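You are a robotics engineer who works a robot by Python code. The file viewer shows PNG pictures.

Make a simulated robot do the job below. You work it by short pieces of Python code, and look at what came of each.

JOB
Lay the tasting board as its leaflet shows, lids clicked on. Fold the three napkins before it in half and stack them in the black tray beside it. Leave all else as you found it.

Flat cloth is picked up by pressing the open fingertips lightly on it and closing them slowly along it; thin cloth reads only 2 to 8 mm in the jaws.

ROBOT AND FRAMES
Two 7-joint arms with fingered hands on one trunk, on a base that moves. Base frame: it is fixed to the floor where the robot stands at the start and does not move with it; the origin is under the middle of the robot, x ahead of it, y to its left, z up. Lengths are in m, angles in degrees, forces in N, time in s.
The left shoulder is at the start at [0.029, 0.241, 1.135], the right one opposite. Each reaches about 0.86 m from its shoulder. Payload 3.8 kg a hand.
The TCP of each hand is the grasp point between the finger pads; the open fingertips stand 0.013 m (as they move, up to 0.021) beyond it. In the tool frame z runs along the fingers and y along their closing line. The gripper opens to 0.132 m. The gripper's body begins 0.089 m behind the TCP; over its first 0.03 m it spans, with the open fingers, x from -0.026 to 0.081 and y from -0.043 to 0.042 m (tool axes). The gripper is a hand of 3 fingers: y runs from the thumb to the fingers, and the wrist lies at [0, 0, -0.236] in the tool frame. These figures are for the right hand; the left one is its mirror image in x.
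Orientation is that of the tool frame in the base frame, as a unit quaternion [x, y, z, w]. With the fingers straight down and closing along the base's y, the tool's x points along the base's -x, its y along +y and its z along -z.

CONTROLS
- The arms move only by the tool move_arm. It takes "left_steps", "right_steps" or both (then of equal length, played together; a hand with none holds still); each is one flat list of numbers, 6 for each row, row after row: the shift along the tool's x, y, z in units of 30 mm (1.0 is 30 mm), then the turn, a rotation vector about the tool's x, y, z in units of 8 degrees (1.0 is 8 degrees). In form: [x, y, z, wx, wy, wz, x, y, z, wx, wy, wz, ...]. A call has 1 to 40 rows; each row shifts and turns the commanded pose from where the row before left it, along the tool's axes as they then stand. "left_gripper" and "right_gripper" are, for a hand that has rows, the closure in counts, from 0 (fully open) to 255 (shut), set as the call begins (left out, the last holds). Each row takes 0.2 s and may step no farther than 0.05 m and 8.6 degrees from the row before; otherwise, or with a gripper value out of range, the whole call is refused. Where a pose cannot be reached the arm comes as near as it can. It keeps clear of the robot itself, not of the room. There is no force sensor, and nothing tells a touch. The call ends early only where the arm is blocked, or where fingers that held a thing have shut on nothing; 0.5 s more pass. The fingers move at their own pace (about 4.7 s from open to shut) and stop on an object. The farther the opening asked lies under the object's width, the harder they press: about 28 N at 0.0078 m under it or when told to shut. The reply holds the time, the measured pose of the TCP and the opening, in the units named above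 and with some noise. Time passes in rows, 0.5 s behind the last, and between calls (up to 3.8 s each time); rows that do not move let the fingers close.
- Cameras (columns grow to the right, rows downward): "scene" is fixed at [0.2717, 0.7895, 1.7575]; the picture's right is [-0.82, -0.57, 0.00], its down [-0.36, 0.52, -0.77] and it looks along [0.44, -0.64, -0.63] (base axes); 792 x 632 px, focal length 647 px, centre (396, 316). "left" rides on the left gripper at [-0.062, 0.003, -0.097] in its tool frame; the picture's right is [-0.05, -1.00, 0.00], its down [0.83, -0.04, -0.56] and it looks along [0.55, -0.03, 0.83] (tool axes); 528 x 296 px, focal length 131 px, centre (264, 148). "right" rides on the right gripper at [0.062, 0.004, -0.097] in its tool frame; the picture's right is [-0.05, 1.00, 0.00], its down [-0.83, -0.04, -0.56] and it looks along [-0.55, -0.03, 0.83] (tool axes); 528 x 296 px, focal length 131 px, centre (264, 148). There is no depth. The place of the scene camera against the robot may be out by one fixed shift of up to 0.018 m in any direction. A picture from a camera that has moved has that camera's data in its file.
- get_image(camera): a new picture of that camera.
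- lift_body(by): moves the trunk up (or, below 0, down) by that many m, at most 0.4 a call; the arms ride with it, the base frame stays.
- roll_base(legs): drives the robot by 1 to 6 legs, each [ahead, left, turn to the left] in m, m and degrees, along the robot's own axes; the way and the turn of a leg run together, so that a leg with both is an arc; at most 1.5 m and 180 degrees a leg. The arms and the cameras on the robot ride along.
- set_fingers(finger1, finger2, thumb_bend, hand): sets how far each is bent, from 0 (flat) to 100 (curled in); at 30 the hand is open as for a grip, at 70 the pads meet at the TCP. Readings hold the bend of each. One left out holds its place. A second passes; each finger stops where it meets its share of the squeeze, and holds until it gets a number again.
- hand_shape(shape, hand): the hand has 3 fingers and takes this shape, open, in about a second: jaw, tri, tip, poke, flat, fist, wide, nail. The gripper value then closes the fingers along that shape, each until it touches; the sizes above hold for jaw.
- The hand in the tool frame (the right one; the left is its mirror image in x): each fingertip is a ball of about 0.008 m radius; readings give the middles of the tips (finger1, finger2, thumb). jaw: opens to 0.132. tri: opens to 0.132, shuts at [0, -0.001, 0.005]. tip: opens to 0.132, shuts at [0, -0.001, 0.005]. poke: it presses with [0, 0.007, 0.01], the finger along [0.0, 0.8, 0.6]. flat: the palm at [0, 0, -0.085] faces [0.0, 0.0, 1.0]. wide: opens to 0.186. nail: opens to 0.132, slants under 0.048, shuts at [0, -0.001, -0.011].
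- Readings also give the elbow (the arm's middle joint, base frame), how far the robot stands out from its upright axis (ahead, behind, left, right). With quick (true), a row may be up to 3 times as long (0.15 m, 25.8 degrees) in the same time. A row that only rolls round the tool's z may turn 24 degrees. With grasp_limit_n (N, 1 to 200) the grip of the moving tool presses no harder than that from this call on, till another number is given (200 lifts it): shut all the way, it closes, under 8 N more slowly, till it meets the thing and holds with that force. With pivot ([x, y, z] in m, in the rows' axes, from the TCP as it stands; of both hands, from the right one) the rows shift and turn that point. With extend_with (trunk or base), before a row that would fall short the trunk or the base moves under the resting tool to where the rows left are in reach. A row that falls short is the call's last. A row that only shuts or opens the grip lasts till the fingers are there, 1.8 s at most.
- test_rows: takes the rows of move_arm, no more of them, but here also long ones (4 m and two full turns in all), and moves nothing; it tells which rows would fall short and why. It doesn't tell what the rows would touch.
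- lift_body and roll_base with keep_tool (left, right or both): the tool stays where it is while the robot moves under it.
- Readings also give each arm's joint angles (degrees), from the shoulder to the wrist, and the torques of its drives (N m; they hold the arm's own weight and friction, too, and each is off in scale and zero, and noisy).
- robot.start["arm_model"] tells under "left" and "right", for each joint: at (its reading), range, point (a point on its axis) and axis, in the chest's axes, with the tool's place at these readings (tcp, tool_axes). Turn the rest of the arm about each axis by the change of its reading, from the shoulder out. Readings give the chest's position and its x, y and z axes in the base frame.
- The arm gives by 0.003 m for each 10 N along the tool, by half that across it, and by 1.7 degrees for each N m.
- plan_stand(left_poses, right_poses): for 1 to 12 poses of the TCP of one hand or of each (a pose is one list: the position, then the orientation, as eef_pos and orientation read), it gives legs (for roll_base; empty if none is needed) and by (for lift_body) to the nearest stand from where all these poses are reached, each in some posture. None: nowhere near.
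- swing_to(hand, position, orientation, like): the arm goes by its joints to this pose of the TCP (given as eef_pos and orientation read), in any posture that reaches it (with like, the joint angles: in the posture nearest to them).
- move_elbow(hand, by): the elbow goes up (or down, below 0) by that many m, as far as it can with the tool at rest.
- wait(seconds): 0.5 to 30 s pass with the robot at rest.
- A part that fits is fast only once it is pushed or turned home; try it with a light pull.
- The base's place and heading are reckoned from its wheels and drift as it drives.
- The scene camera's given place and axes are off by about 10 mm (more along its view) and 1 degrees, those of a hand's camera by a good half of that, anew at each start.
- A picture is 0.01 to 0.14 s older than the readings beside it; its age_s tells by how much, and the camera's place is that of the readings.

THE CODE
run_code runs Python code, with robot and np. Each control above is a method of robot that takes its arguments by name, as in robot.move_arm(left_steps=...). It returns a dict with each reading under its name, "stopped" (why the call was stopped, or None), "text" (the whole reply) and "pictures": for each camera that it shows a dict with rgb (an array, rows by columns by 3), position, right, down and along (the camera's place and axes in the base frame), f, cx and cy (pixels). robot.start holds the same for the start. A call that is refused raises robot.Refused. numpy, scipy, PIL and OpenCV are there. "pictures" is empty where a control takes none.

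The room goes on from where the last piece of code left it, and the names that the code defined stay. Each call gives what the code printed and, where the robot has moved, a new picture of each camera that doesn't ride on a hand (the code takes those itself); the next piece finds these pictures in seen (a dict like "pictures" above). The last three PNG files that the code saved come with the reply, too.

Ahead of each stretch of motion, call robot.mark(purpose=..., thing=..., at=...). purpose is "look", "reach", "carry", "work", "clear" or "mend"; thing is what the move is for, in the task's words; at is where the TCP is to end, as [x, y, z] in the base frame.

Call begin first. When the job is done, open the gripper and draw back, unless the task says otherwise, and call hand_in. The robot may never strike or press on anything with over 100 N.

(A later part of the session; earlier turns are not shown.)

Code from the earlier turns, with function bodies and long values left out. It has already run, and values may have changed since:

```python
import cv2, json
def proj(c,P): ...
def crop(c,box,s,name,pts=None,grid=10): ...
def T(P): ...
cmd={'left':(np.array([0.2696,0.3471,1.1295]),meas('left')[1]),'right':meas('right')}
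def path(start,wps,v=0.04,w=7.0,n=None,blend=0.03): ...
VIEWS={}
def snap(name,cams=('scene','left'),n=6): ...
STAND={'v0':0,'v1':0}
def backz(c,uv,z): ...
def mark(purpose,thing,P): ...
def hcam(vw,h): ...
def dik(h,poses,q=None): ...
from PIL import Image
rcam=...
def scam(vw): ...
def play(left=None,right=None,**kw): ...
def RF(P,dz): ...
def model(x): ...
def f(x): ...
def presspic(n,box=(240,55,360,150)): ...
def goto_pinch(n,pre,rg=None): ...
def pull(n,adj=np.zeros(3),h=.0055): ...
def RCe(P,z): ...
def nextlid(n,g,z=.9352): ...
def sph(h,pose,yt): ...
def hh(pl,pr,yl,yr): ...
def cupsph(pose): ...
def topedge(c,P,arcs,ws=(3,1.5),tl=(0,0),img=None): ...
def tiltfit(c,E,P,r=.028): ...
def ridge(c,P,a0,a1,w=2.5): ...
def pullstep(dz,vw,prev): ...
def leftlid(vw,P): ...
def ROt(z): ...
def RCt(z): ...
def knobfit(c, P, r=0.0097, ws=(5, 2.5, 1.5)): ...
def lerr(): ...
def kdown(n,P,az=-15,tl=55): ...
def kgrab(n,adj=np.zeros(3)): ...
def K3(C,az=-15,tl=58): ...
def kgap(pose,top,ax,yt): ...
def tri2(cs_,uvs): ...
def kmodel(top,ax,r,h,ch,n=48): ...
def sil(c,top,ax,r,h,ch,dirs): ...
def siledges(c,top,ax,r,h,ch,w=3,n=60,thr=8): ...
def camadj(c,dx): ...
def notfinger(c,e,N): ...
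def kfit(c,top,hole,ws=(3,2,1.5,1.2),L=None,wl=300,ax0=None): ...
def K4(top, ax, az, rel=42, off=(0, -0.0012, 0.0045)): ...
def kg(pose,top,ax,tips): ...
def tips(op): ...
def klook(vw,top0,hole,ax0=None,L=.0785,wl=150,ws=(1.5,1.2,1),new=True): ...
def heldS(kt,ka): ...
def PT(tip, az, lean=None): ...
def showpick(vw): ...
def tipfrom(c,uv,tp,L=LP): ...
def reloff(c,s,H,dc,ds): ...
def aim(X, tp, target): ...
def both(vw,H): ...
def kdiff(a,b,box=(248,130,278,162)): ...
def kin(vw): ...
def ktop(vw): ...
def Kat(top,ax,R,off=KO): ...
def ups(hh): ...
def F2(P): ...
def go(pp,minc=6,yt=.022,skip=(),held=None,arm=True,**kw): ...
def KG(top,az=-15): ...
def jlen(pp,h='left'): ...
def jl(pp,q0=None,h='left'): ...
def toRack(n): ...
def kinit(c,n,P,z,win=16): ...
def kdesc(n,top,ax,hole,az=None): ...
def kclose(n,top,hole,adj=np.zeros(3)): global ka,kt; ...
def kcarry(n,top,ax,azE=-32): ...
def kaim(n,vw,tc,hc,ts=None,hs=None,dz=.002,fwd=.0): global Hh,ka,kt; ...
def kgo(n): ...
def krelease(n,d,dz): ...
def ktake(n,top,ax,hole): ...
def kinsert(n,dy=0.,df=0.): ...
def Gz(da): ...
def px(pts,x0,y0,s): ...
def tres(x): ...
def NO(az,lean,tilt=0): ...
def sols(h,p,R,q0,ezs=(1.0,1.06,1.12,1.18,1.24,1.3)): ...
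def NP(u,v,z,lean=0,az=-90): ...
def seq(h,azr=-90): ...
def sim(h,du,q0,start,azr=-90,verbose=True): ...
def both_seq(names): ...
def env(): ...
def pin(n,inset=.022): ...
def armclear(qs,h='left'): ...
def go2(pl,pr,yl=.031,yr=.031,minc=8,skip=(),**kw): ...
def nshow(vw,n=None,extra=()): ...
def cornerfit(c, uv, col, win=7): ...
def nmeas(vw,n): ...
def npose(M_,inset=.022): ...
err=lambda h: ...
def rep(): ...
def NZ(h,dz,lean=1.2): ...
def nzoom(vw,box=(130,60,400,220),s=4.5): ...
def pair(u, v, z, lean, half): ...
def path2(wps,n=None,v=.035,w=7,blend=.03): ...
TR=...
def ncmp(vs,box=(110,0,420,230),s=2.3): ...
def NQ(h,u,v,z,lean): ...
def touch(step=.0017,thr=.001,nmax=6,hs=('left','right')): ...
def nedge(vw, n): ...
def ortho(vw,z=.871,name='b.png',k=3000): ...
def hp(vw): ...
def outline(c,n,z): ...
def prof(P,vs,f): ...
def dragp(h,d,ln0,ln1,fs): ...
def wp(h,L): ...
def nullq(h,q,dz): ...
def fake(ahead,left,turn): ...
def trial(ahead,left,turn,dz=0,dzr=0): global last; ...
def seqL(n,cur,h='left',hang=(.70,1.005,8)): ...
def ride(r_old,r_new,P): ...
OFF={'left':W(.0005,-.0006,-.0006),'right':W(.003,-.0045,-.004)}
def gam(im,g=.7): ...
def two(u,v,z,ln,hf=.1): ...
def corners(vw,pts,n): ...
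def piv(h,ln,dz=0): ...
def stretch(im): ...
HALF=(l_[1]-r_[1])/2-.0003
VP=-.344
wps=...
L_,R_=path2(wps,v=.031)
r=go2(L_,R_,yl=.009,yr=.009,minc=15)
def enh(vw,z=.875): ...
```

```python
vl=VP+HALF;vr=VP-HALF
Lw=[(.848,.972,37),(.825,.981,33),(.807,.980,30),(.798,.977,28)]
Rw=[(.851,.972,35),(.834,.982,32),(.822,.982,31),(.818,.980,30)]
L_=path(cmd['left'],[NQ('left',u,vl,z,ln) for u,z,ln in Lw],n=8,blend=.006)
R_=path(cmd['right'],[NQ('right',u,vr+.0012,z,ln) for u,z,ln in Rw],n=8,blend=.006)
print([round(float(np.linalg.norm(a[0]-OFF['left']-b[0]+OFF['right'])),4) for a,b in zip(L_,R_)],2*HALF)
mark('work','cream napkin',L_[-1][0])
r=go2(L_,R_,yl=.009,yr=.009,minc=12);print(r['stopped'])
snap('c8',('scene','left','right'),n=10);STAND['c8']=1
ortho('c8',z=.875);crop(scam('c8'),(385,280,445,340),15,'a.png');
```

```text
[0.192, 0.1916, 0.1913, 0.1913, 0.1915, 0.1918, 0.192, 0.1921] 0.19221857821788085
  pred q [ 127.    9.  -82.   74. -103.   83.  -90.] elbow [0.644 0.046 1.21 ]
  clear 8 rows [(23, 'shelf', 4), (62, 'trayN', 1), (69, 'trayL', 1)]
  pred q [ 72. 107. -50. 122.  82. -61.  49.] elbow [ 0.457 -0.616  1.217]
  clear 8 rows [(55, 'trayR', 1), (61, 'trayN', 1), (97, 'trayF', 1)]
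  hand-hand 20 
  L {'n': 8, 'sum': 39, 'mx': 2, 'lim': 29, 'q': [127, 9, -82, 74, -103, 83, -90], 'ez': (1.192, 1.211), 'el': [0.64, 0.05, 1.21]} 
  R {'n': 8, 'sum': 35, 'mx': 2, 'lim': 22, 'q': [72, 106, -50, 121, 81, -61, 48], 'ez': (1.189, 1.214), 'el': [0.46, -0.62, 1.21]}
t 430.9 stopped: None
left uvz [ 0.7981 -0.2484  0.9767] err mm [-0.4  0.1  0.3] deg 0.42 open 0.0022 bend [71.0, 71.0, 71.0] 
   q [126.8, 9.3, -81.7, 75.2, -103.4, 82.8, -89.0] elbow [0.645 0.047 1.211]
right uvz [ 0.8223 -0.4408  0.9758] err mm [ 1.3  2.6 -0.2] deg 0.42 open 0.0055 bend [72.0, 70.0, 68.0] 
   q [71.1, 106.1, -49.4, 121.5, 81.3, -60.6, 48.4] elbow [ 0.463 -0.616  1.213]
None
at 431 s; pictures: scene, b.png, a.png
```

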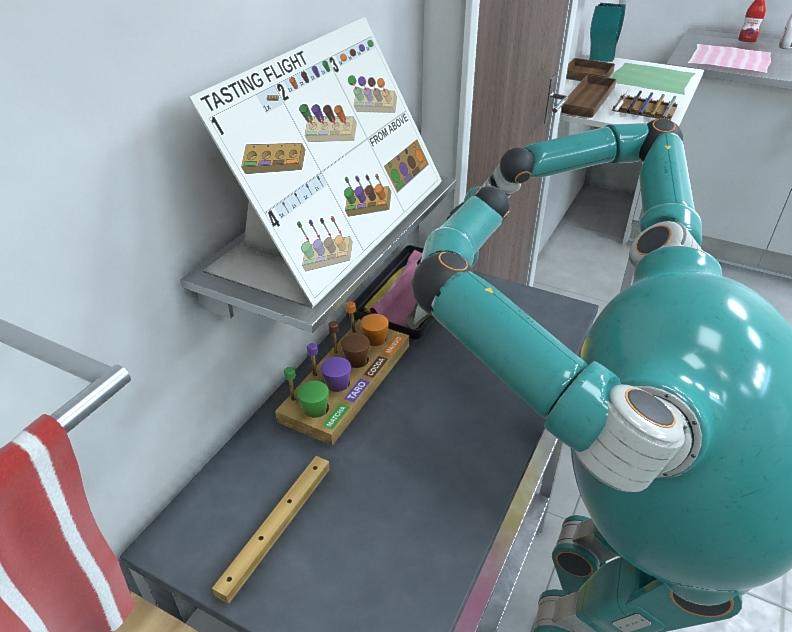

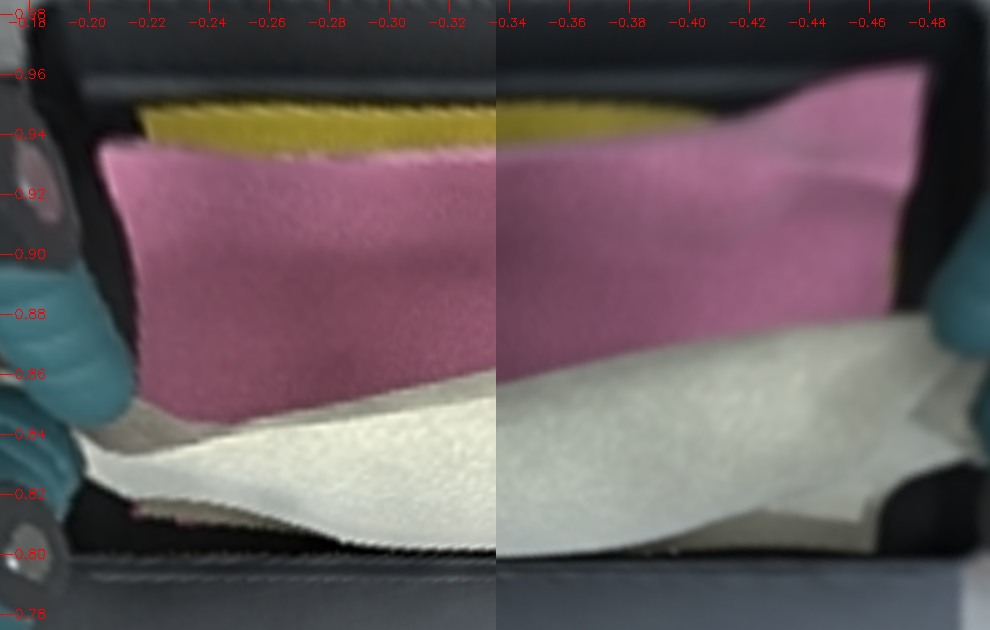

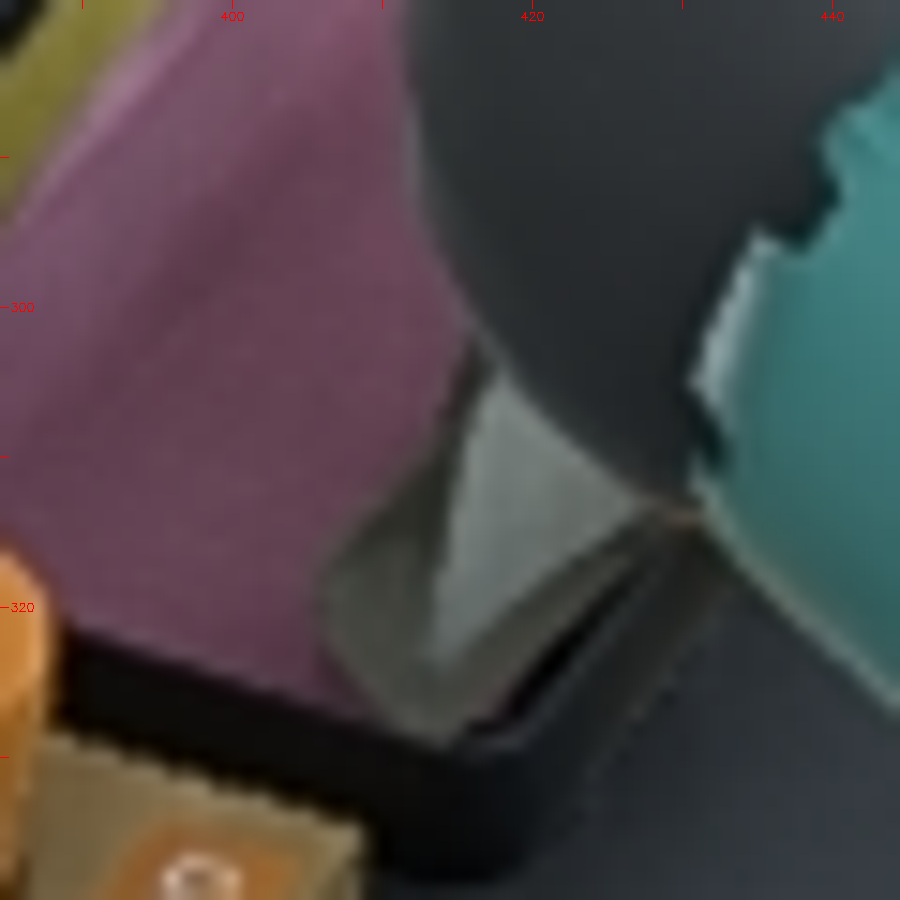

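```python
s=scam('c8');c=hcam('c8','left')
for z in(.878,.885,.892,.90):
    X=backz(s,np.array([[413.2,324.6]]),z)[0];uv=proj(c,X);print(z,T(X).round(4),uv.round(1),T(backz(c,uv[None],.875)[0]).round(4))
print(T(backz(s,np.array([[414,329.3]]),.875)[0]))
Image.fromarray(np.hstack([gam(crop(VIEWS['c8']['left'],(250,40,340,170),8,'a.png',grid=10)),gam(crop(VIEWS['c8']['right'],(190,40,280,170),8,'a.png',grid=10))])).save('a.png')
```

```text
0.878 [ 0.8204 -0.2202  0.878 ] [278.1 131.6] [ 0.8215 -0.2187  0.875 ]
0.885 [ 0.8166 -0.2124  0.885 ] [278.1 138.2] [ 0.8202 -0.2067  0.875 ]
0.892 [ 0.8129 -0.2046  0.892 ] [278. 145.] [ 0.8188 -0.1937  0.875 ]
0.9 [ 0.8086 -0.1957  0.9   ] [277.9 152.9] [ 0.8171 -0.1775  0.875 ]
[ 0.8134 -0.21    0.875 ]
at 431 s; pictures: a.png
```

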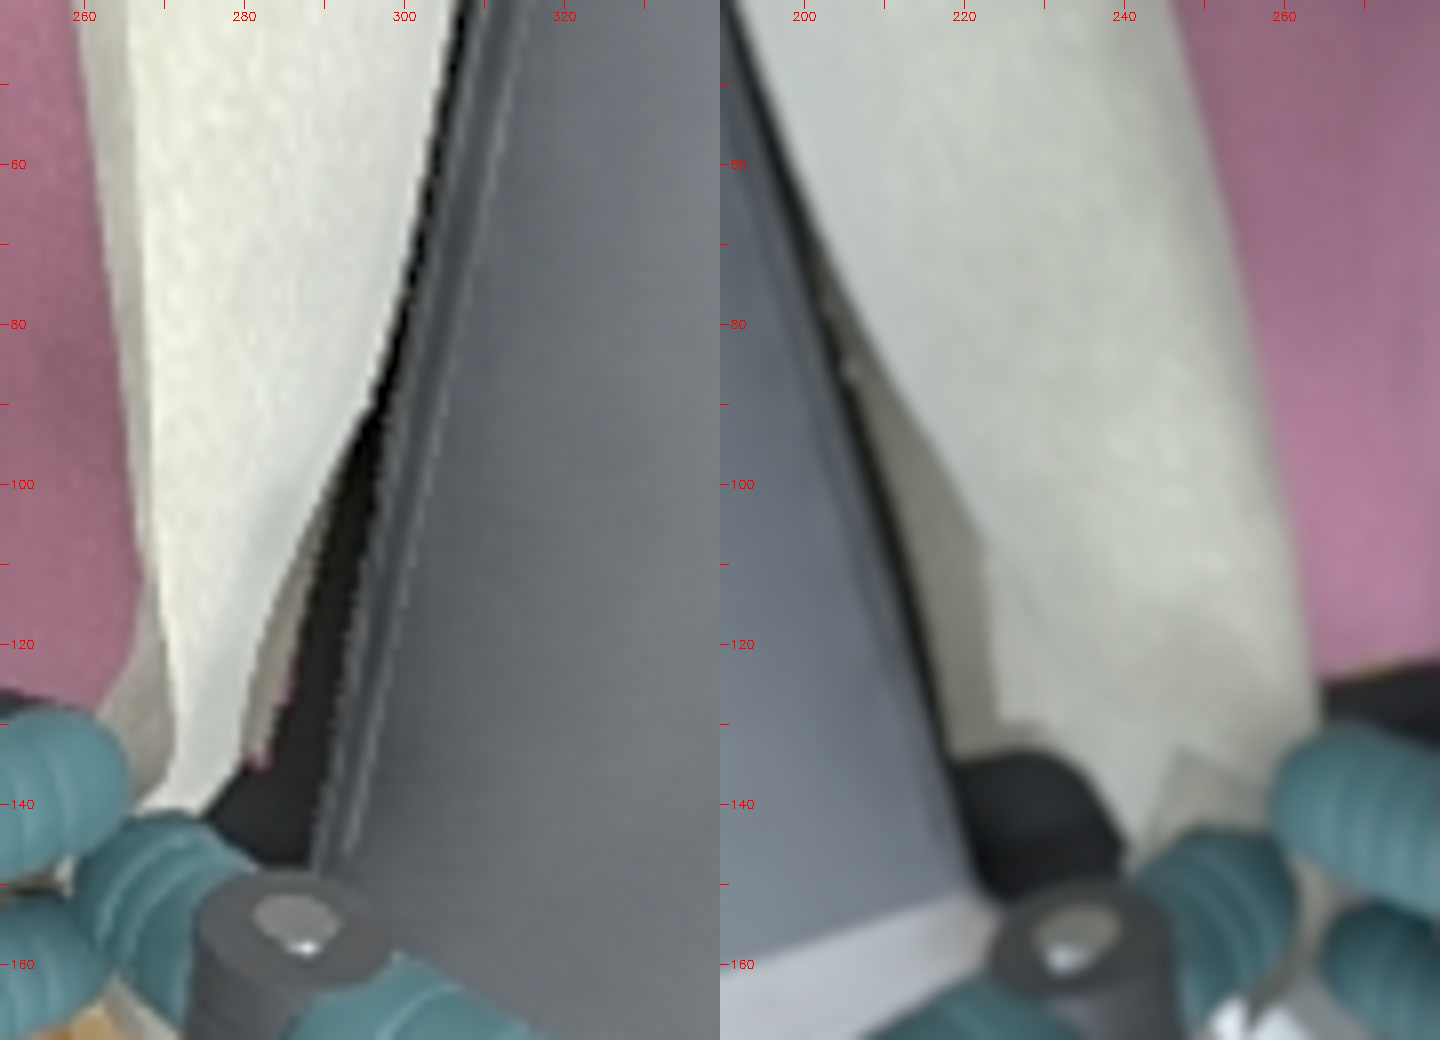

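```python
print([T(backz(s,np.array([[427,313.5]]),z)[0]).round(3) for z in(.877,.885,.895)])
Lw=[(.803,.973,28.5),(.815,.968,29.5),(.830,.960,31),(.848,.947,34),(.866,.931,37),(.879,.917,40)]
Rw=[(.824,.975,30.5),(.835,.968,31.5),(.849,.958,33),(.863,.946,35),(.876,.932,37.5),(.884,.920,40)]
L_=path(cmd['left'],[NQ('left',u,vl,z,ln) for u,z,ln in Lw],n=9,blend=.006)
R_=path(cmd['right'],[NQ('right',u,vr+.0008,z,ln) for u,z,ln in Rw],n=9,blend=.006)
mark('carry','cream napkin',L_[-1][0])
r=go2(L_,R_,yl=.009,yr=.009,minc=10);print(r['stopped'])
snap('c9',('scene','left','right'),n=10);STAND['c9']=1
nshow('c9',extra=TR);enh('c9')
```

```text
[array([ 0.811, -0.27 ,  0.877]), array([ 0.807, -0.261,  0.885]), array([ 0.802, -0.249,  0.895])]
  pred q [ 121.    4.  -91.   64. -117.   72.  -89.] elbow [0.645 0.03  1.166]
  clear 9 rows [(23, 'shelf', 3), (23, 'trayN', 9), (42, 'trayL', 9)]
  pred q [ 65.  97. -53. 116.  59. -50.  58.] elbow [ 0.495 -0.614  1.169]
  clear 9 rows [(27, 'trayR', 9), (28, 'trayN', 9), (62, 'trayF', 9)]
  hand-hand 20 
  L {'n': 9, 'sum': 61, 'mx': 2, 'lim': 26, 'q': [121, 4, -91, 64, -117, 72, -89], 'ez': (1.166, 1.208), 'el': [0.64, 0.03, 1.17]} 
  R {'n': 9, 'sum': 69, 'mx': 3, 'lim': 22, 'q': [65, 96, -53, 115, 59, -50, 58], 'ez': (1.165, 1.211), 'el': [0.5, -0.61, 1.16]}
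t 433.4 stopped: None
left uvz [ 0.8787 -0.2483  0.9175] err mm [-0.8  0.2  1.1] deg 0.16 open 0.0022 bend [71.0, 71.0, 71.0] 
   q [121.2, 4.0, -91.6, 64.6, -117.6, 71.8, -88.1] elbow [0.644 0.03  1.167]
right uvz [ 0.8879 -0.4407  0.9153] err mm [ 0.9  3.1 -0.7] deg 0.46 open 0.0055 bend [72.0, 70.0, 68.0] 
   q [67.8, 96.1, -56.8, 114.7, 59.2, -49.3, 57.7] elbow [ 0.501 -0.612  1.168]
None
at 433 s; pictures: scene, a.png, b.png
```

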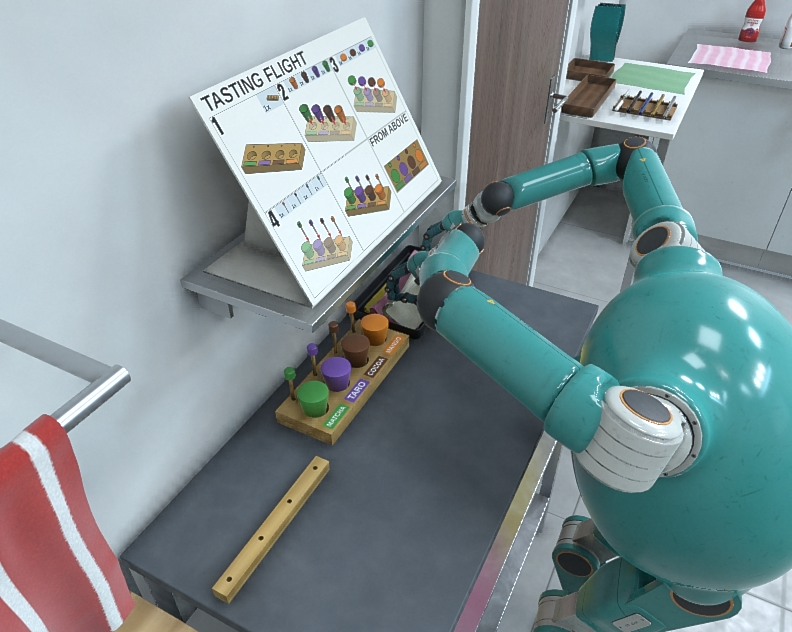

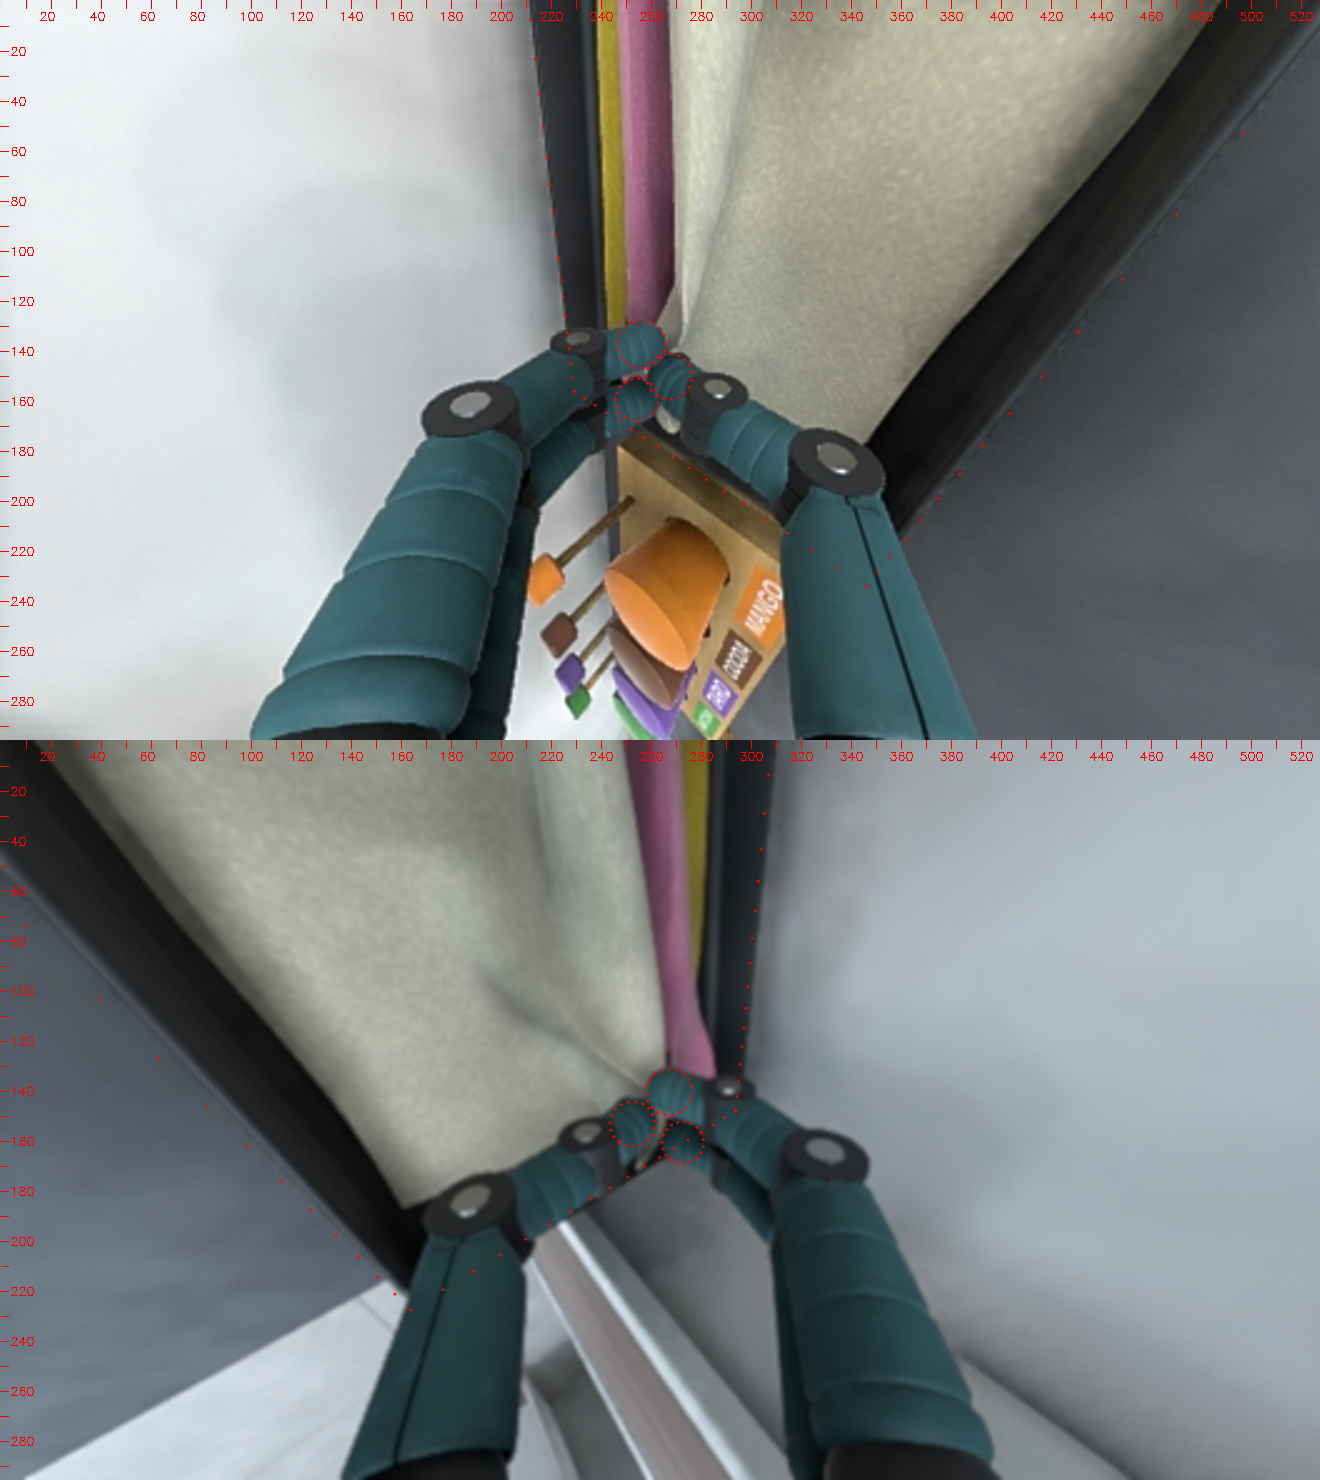

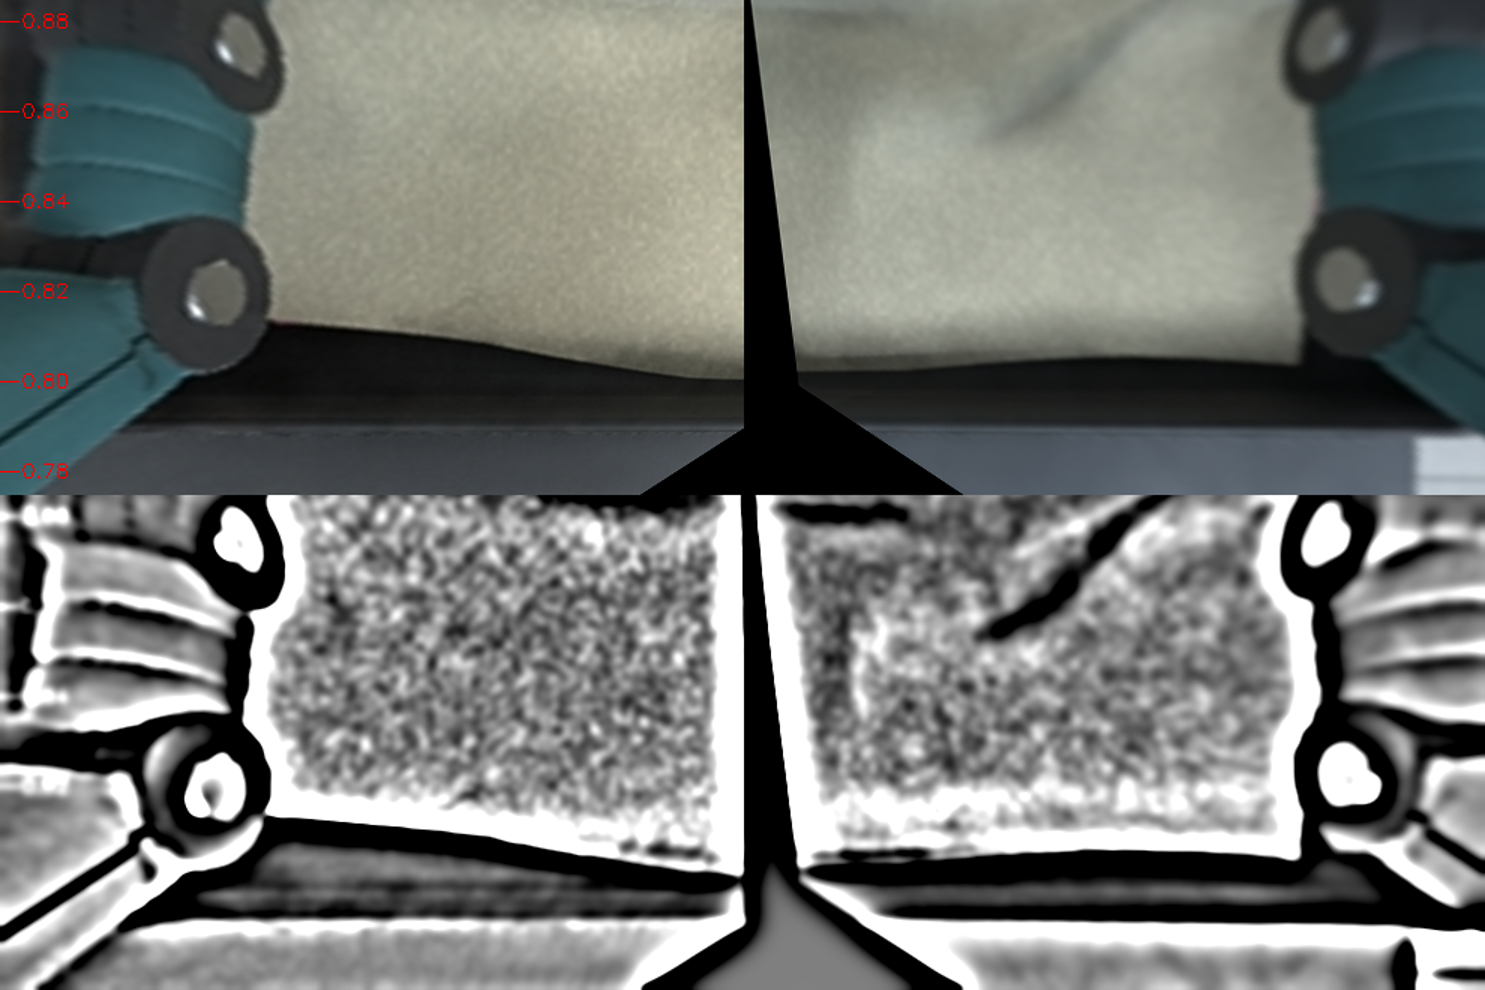

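```python
Lw=[(.882,.916,40),(.885,.917,40),(.887,.923,39.5),(.886,.933,38.5),(.880,.944,37.5),(.868,.952,36.5),(.852,.956,35)]
Rw=[(.887,.919,40),(.890,.920,40),(.892,.926,39.5),(.891,.936,38.5),(.884,.946,37.5),(.871,.953,36.5),(.854,.957,35)]
L_=[NQ('left',u,vl,z,ln) for u,z,ln in Lw];R_=[NQ('right',u,vr+.0008,z,ln) for u,z,ln in Rw]
mark('clear','cream napkin',L_[-1][0])
r=go2(L_[:2]+L_[1:2]+L_[2:],R_[:2]+R_[1:2]+R_[2:],yl=.018,yr=.018,minc=10,lg=220,rg=220);print(r['stopped'])
snap('c10',('scene','left','right'),n=12);STAND['c10']=1
nshow('c10',extra=TR);enh('c10');ortho('c10',z=.877,name='c.png');
```

```text
pred q [ 125.    7.  -87.   68. -110.   77.  -91.] elbow [0.644 0.038 1.193]
  clear 8 rows [(21, 'trayN', 1), (28, 'shelf', 8), (44, 'trayL', 1)]
  pred q [ 72. 103. -55. 119.  72. -55.  52.] elbow [ 0.478 -0.615  1.199]
  clear 8 rows [(25, 'trayN', 1), (29, 'trayR', 1), (53, 'trayF', 2)]
  hand-hand 20 
  L {'n': 8, 'sum': 43, 'mx': 2, 'lim': 26, 'q': [125, 7, -87, 68, -110, 77, -91], 'ez': (1.165, 1.193), 'el': [0.64, 0.04, 1.19]} 
  R {'n': 8, 'sum': 46, 'mx': 3, 'lim': 25, 'q': [72, 102, -55, 118, 72, -55, 52], 'ez': (1.166, 1.196), 'el': [0.48, -0.61, 1.2]}
t 435.5 stopped: None
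left uvz [ 0.852  -0.2482  0.9566] err mm [-0.5  0.3  1.2] deg 0.20 open 0.0185 bend [65.0, 65.0, 64.0] 
   q [124.9, 6.8, -86.8, 68.2, -110.3, 76.8, -91.0] elbow [0.644 0.039 1.195]
right uvz [ 0.8581 -0.4413  0.9528] err mm [ 1.1  2.5 -0.2] deg 0.42 open 0.0185 bend [64.0, 64.0, 65.0] 
   q [71.0, 101.5, -54.0, 118.1, 71.5, -55.0, 52.1] elbow [ 0.482 -0.615  1.194]
None
at 435 s; pictures: scene, a.png, b.png, c.png
```

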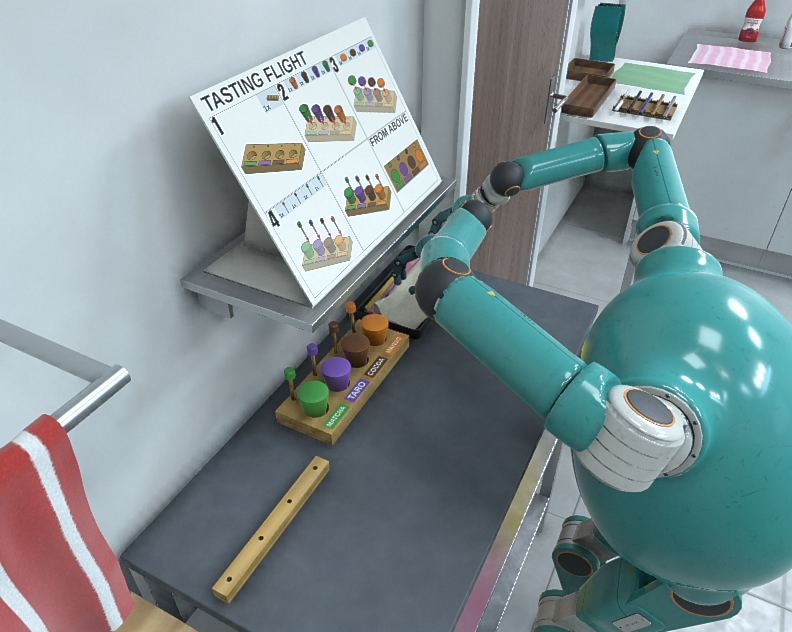

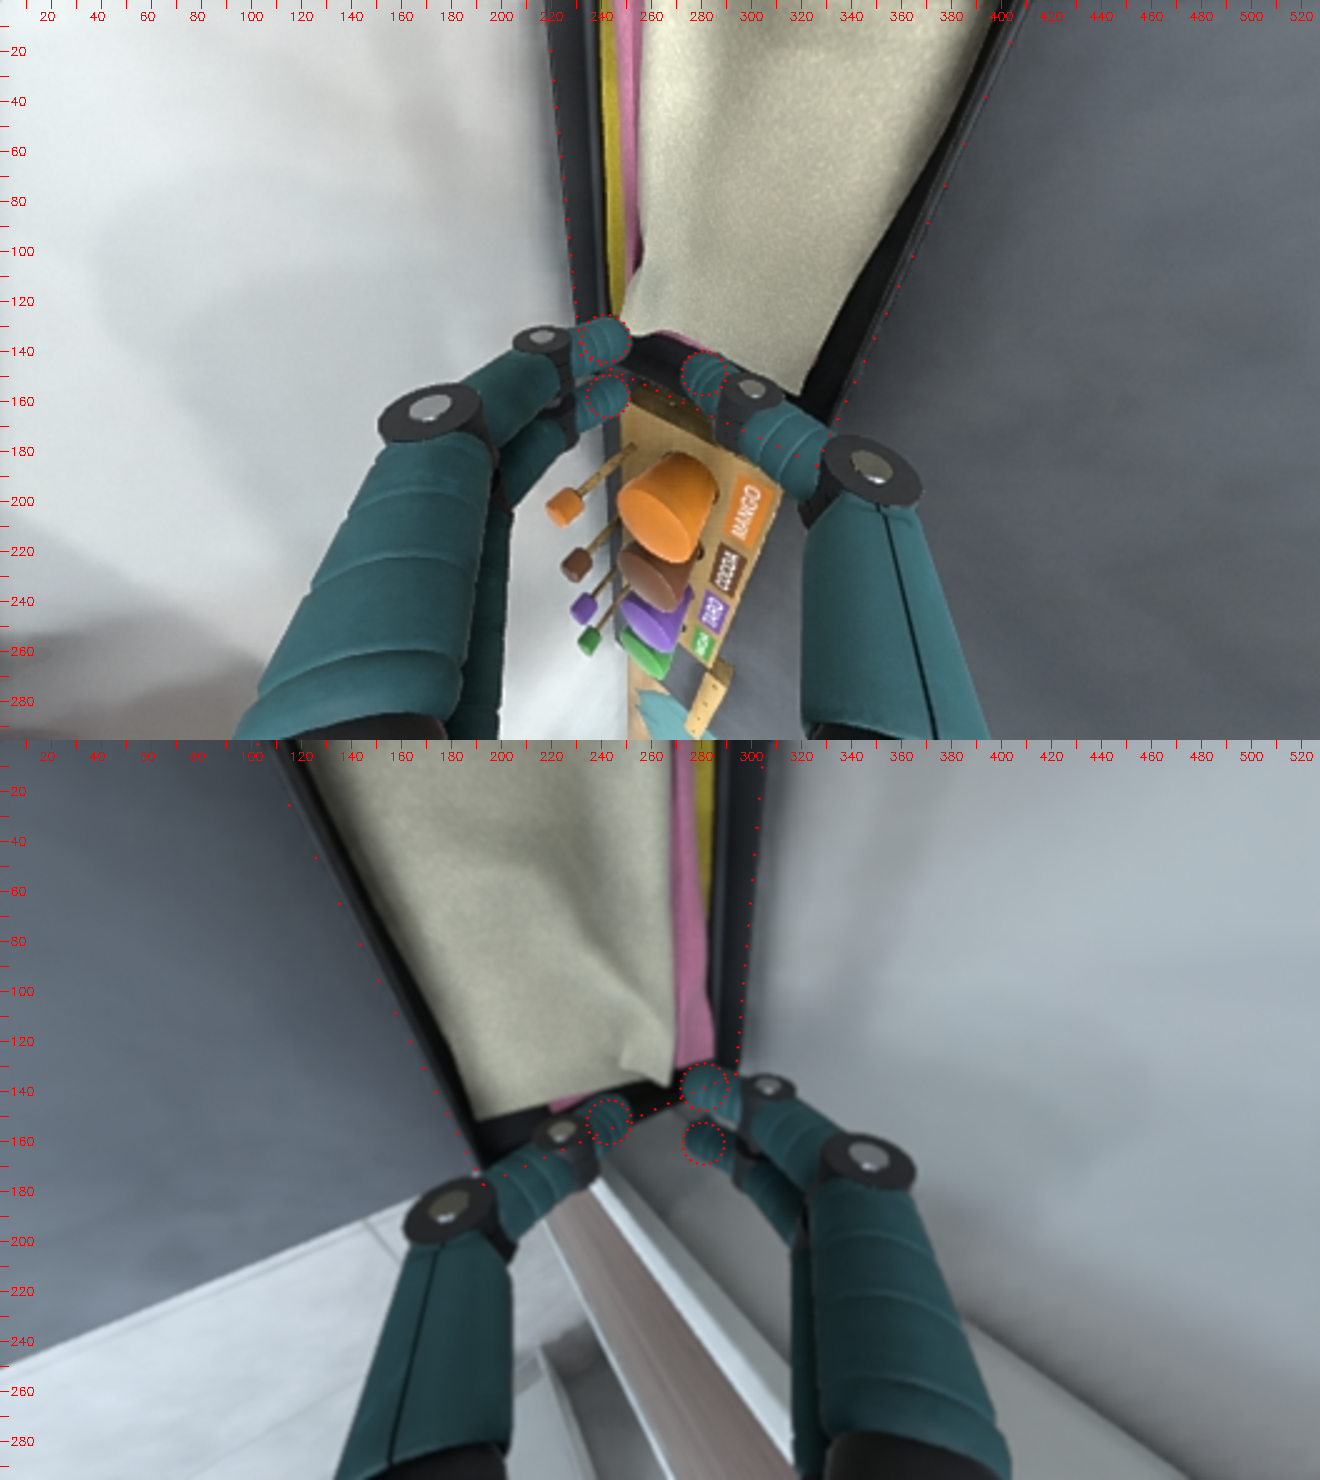

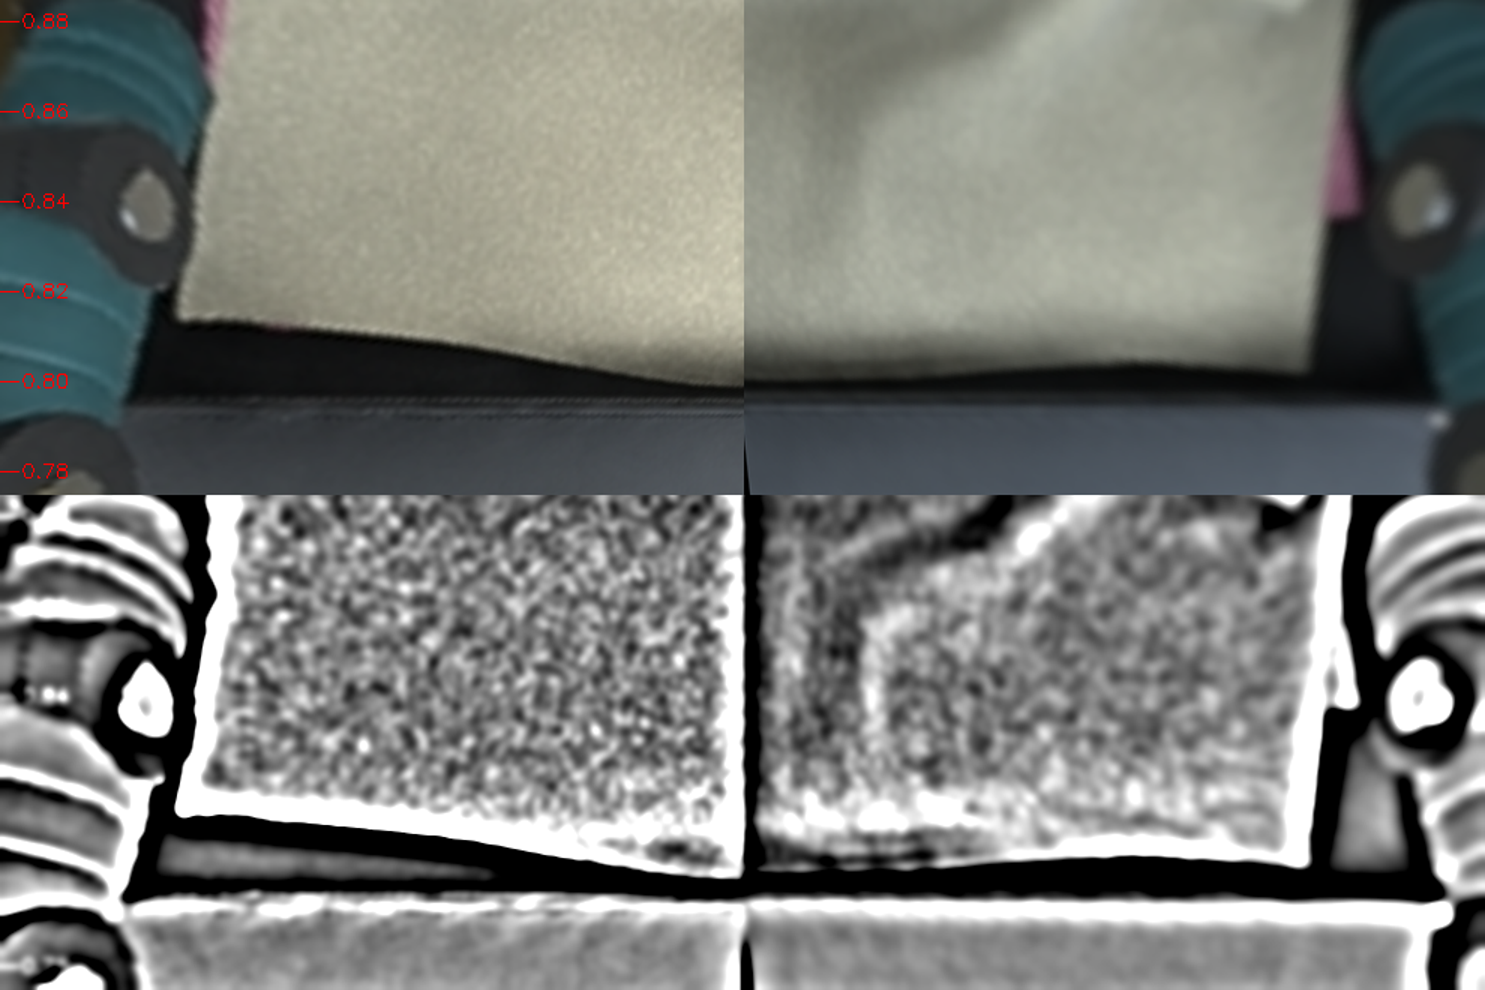

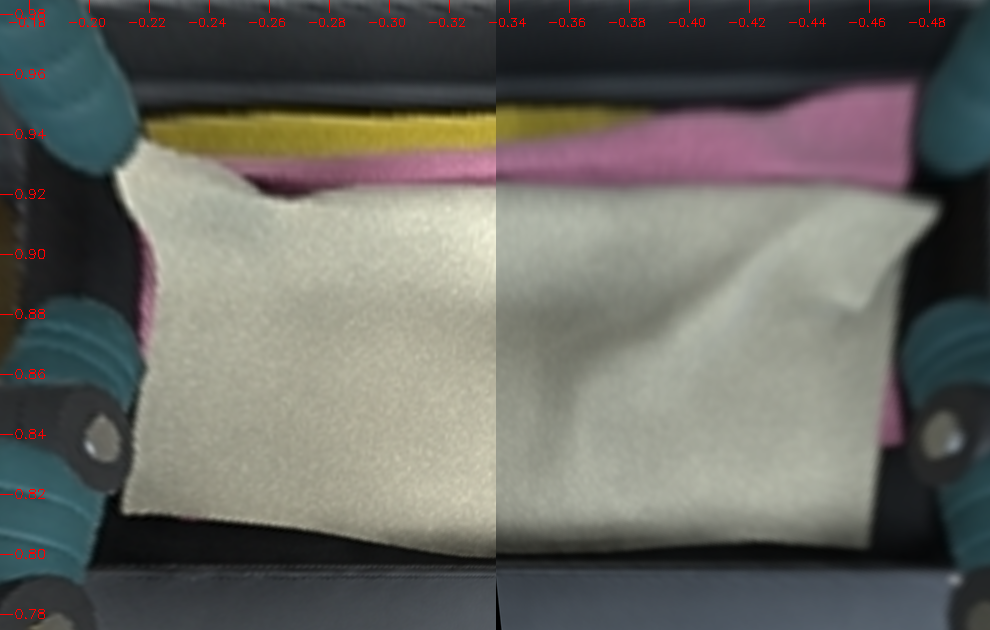

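```python
pl=path(cmd['left'],[NP(.78,-.235,.958,26),NP(.715,-.16,.962,12),NP(.665,.02,.975,4),NP(.645,.16,.985,2)],v=.04)
pr=path(cmd['right'],[NQ('right',.79,-.445,.962,28)],n=5)
mark('clear','cream napkin',pl[-1][0])
r=go2(pl,pr,.05,.018,minc=15,lg=100,rg=220,dry=True)
r=go2(pl,pr,.031,.018,minc=15,lg=120,rg=220);print(r['stopped'])
snap('c11',('scene','left','right'),n=16);STAND['c11']=1
crop(VIEWS['c11']['scene'],(340,230,490,350),8,'b.png',grid=20);crop(VIEWS['c11']['right'],(200,0,400,170),6,'a.png',grid=20);
```

```text
pred q [ 106.   85.  -68.  133.  -75.   88. -111.] elbow [0.505 0.428 1.217]
  clear 15 rows [(20, 'trayN', 1), (28, 'shelf', 1), (52, 'trayL', 2)]
  pred q [ 71. 112. -54. 126.  83. -57.  49.] elbow [ 0.438 -0.617  1.231]
  clear 15 rows [(42, 'trayN', 3), (50, 'trayR', 1), (105, 'trayF', 1)]
  hand-hand 24 
  L {'n': 15, 'sum': 263, 'mx': 7, 'lim': 10, 'q': [106, 85, -68, 133, -75, 88, -111], 'ez': (1.197, 1.217), 'el': [0.5, 0.43, 1.22]} 
  R {'n': 15, 'sum': 32, 'mx': 2, 'lim': 18, 'q': [71, 111, -54, 126, 82, -57, 49], 'ez': (1.199, 1.228), 'el': [0.44, -0.62, 1.23]}
  pred q [ 106.   85.  -68.  133.  -75.   88. -111.] elbow [0.505 0.428 1.217]
  clear 15 rows [(28, 'shelf', 1), (32, 'trayN', 2), (56, 'trayL', 2)]
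  pred q [ 71. 112. -54. 126.  83. -57.  49.] elbow [ 0.438 -0.617  1.231]
  clear 15 rows [(42, 'trayN', 3), (50, 'trayR', 1), (105, 'trayF', 1)]
  hand-hand 24 
  L {'n': 15, 'sum': 263, 'mx': 7, 'lim': 10, 'q': [106, 85, -68, 133, -75, 88, -111], 'ez': (1.197, 1.217), 'el': [0.5, 0.43, 1.22]} 
  R {'n': 15, 'sum': 32, 'mx': 2, 'lim': 18, 'q': [71, 111, -54, 126, 82, -57, 49], 'ez': (1.199, 1.228), 'el': [0.44, -0.62, 1.23]}
t 439.1 stopped: None
left uvz [0.6453 0.161  0.9842] err mm [ 0.3  1.  -0.8] deg 0.53 open 0.0688 bend [49.0, 49.0, 49.0] 
   q [106.4, 85.6, -68.6, 133.6, -75.0, 87.8, -111.2] elbow [0.502 0.429 1.218]
right uvz [ 0.7937 -0.4471  0.9578] err mm [ 0.7  2.4 -0.2] deg 0.29 open 0.0185 bend [64.0, 64.0, 65.0] 
   q [70.1, 110.3, -52.9, 125.4, 82.2, -57.3, 49.3] elbow [ 0.444 -0.617  1.226]
None
at 439 s; pictures: scene, b.png, a.png
```

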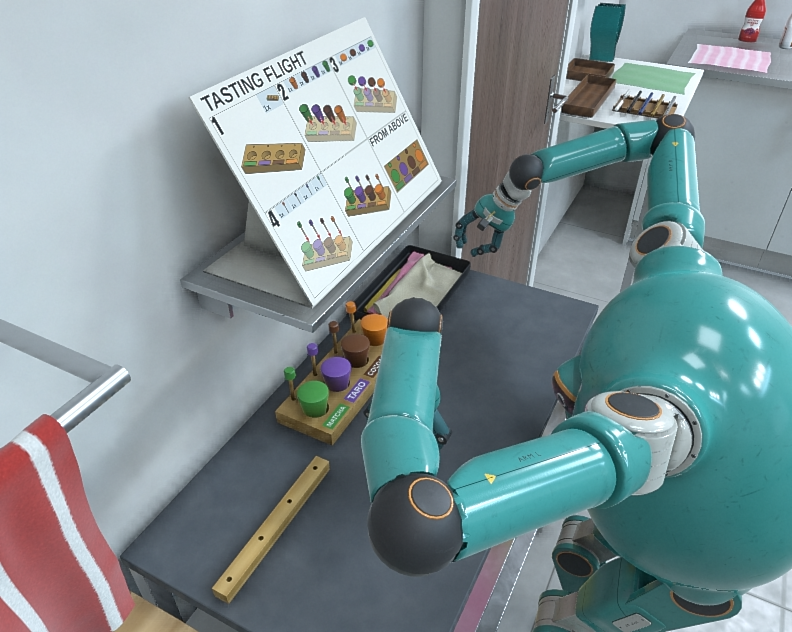

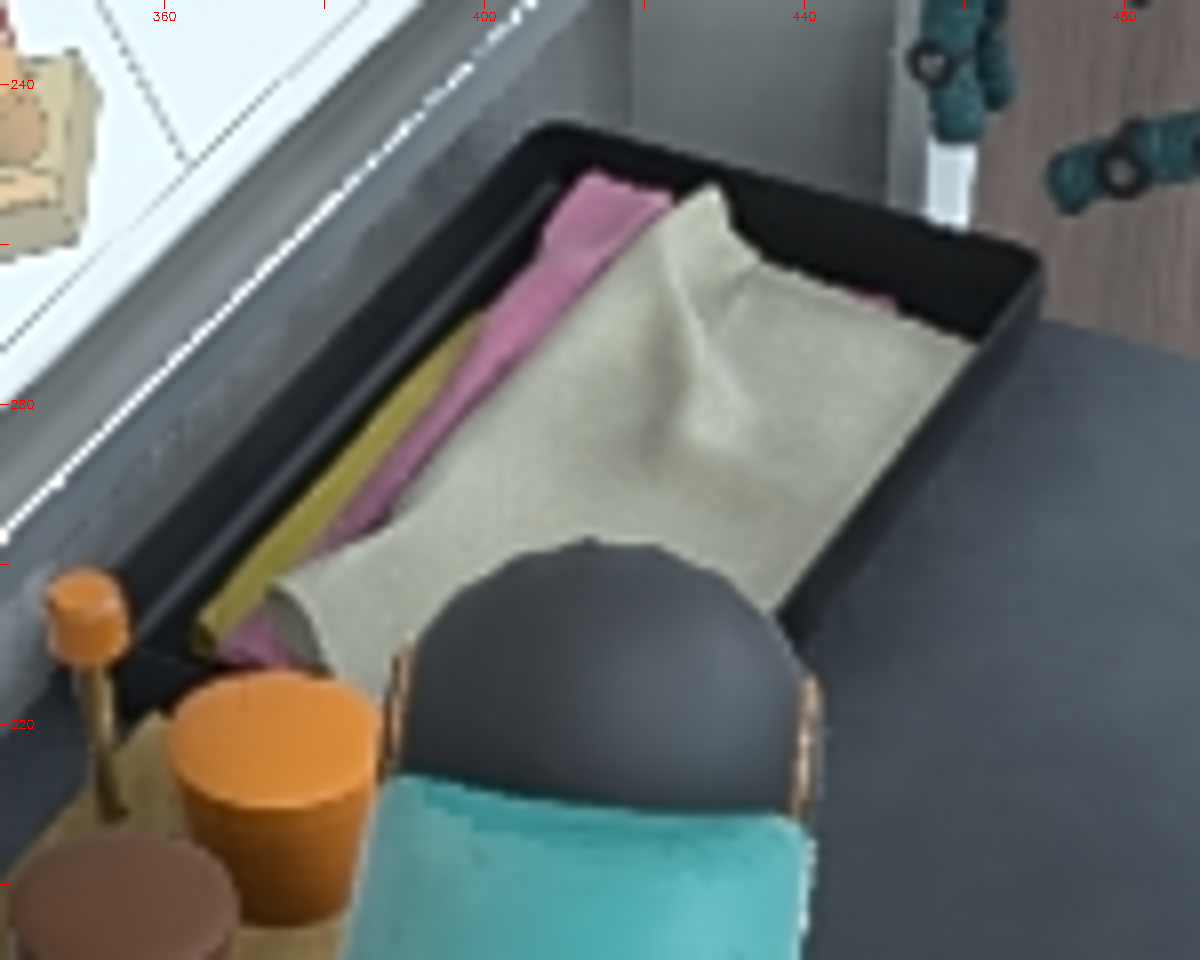

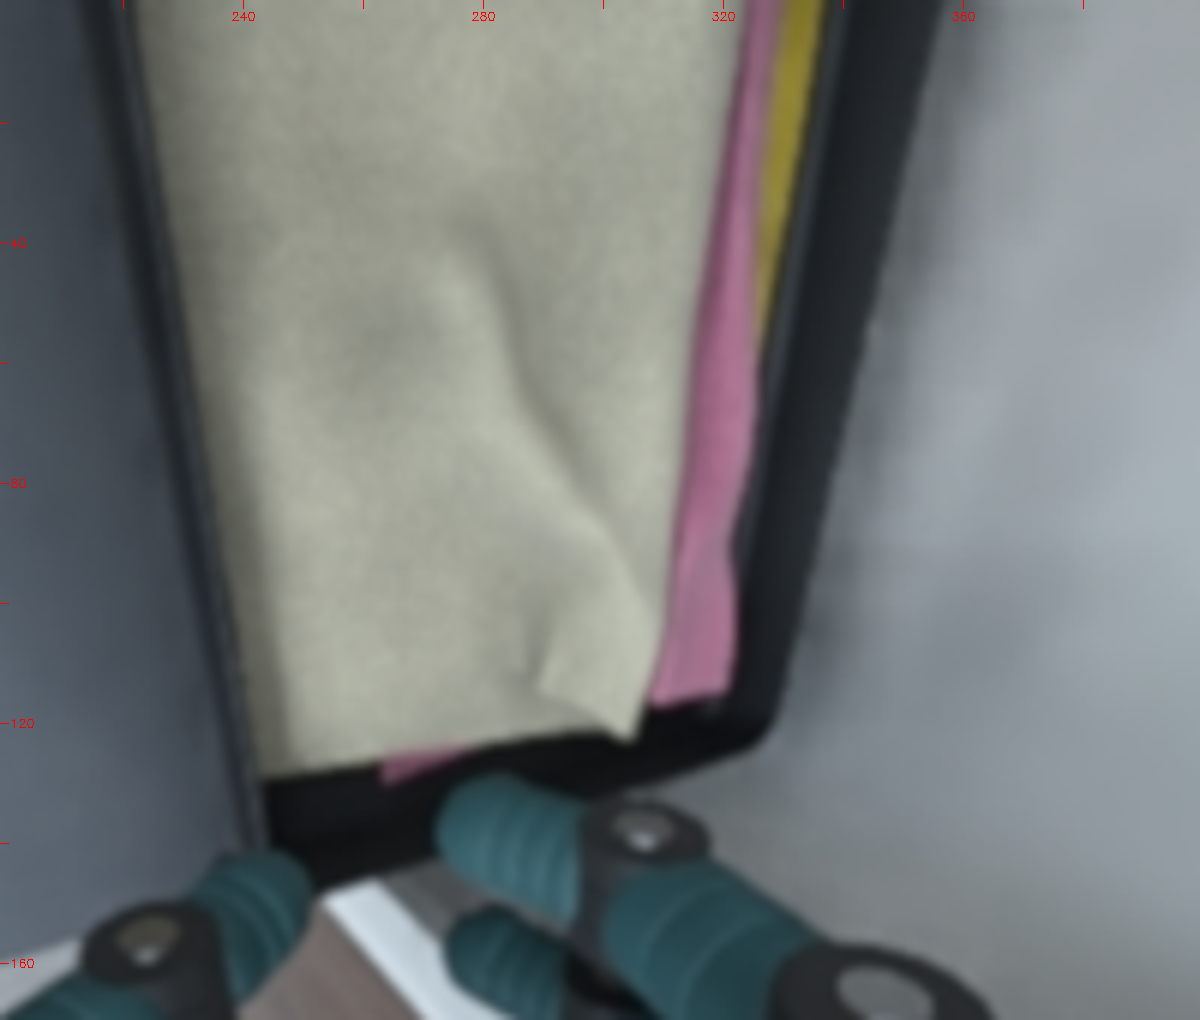

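```python
s=scam('c11');r11=rcam('c11');r10=rcam('c10');l10=hcam('c10','left')
def t3(name,cs,uvs):
    X,e=tri2(cs,[np.array(u,float) for u in uvs])[:2];print(name,T(X).round(4),np.round(e,1).tolist())
t3('cream peak',[s,r11,r10],[(428.8,252.6),(305,122.5),(267.5,138)])
t3('cream pleat foot',[s,r11,r10],[(434.7,262.3),(289.7,114.5),(248.5,130)])
t3('pink far corner',[s,r11,r10],[(413.8,251),(321,114.5),(285,128)])
t3('pink ridge',[s,r11],[(423.3,253.8),(308.5,117)])
t3('cream left loop',[s,l10],[(373.7,302.8),(249.5,132)])
for z in(.885,.895,.905):print(z,[T(backz(s,np.array([uv],float),z)[0]).round(3).tolist() for uv in[(388.3,294.8),(400,278),(412,266.5),(422,257.3),(373.7,302.8)]])
for z in(.885,.895,.905):print(z,[T(backz(r11,np.array([uv],float),z)[0]).round(3).tolist() for uv in[(323,0),(317,45),(313,80),(309.5,107)]])
```

```text
cream peak [ 0.9016 -0.4681  0.8975] [[-0.2, -0.2], [0.0, 0.1], [-0.5, -0.2]]
cream pleat foot [ 0.8784 -0.4527  0.8851] [[-0.3, -0.2], [-0.1, -0.1], [-0.5, 0.3]]
pink far corner [ 0.9407 -0.4647  0.8935] [[-0.1, -0.5], [-0.5, 0.3], [-0.3, -0.8]]
pink ridge [ 0.9133 -0.4628  0.8926] [[0.0, 0.1], [0.1, 0.1]]
cream left loop [ 0.9175 -0.2232  0.899 ] [[0.6, 0.7], [-1.4, -0.1]]
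0.885 [[0.915, -0.283, 0.885], [0.922, -0.354, 0.885], [0.918, -0.411, 0.885], [0.914, -0.458, 0.885], [0.929, -0.241, 0.885]]
0.895 [[0.908, -0.271, 0.895], [0.915, -0.341, 0.895], [0.912, -0.397, 0.895], [0.908, -0.444, 0.895], [0.923, -0.23, 0.895]]
0.905 [[0.902, -0.259, 0.905], [0.909, -0.329, 0.905], [0.905, -0.384, 0.905], [0.902, -0.43, 0.905], [0.916, -0.218, 0.905]]
0.885 [[0.917, -0.325, 0.885], [0.917, -0.366, 0.885], [0.919, -0.408, 0.885], [0.92, -0.449, 0.885]]
0.895 [[0.906, -0.329, 0.895], [0.907, -0.367, 0.895], [0.908, -0.406, 0.895], [0.909, -0.444, 0.895]]
0.905 [[0.896, -0.332, 0.905], [0.896, -0.367, 0.905], [0.898, -0.404, 0.905], [0.899, -0.44, 0.905]]
at 439 s; pictures: none, as the robot has not moved
```

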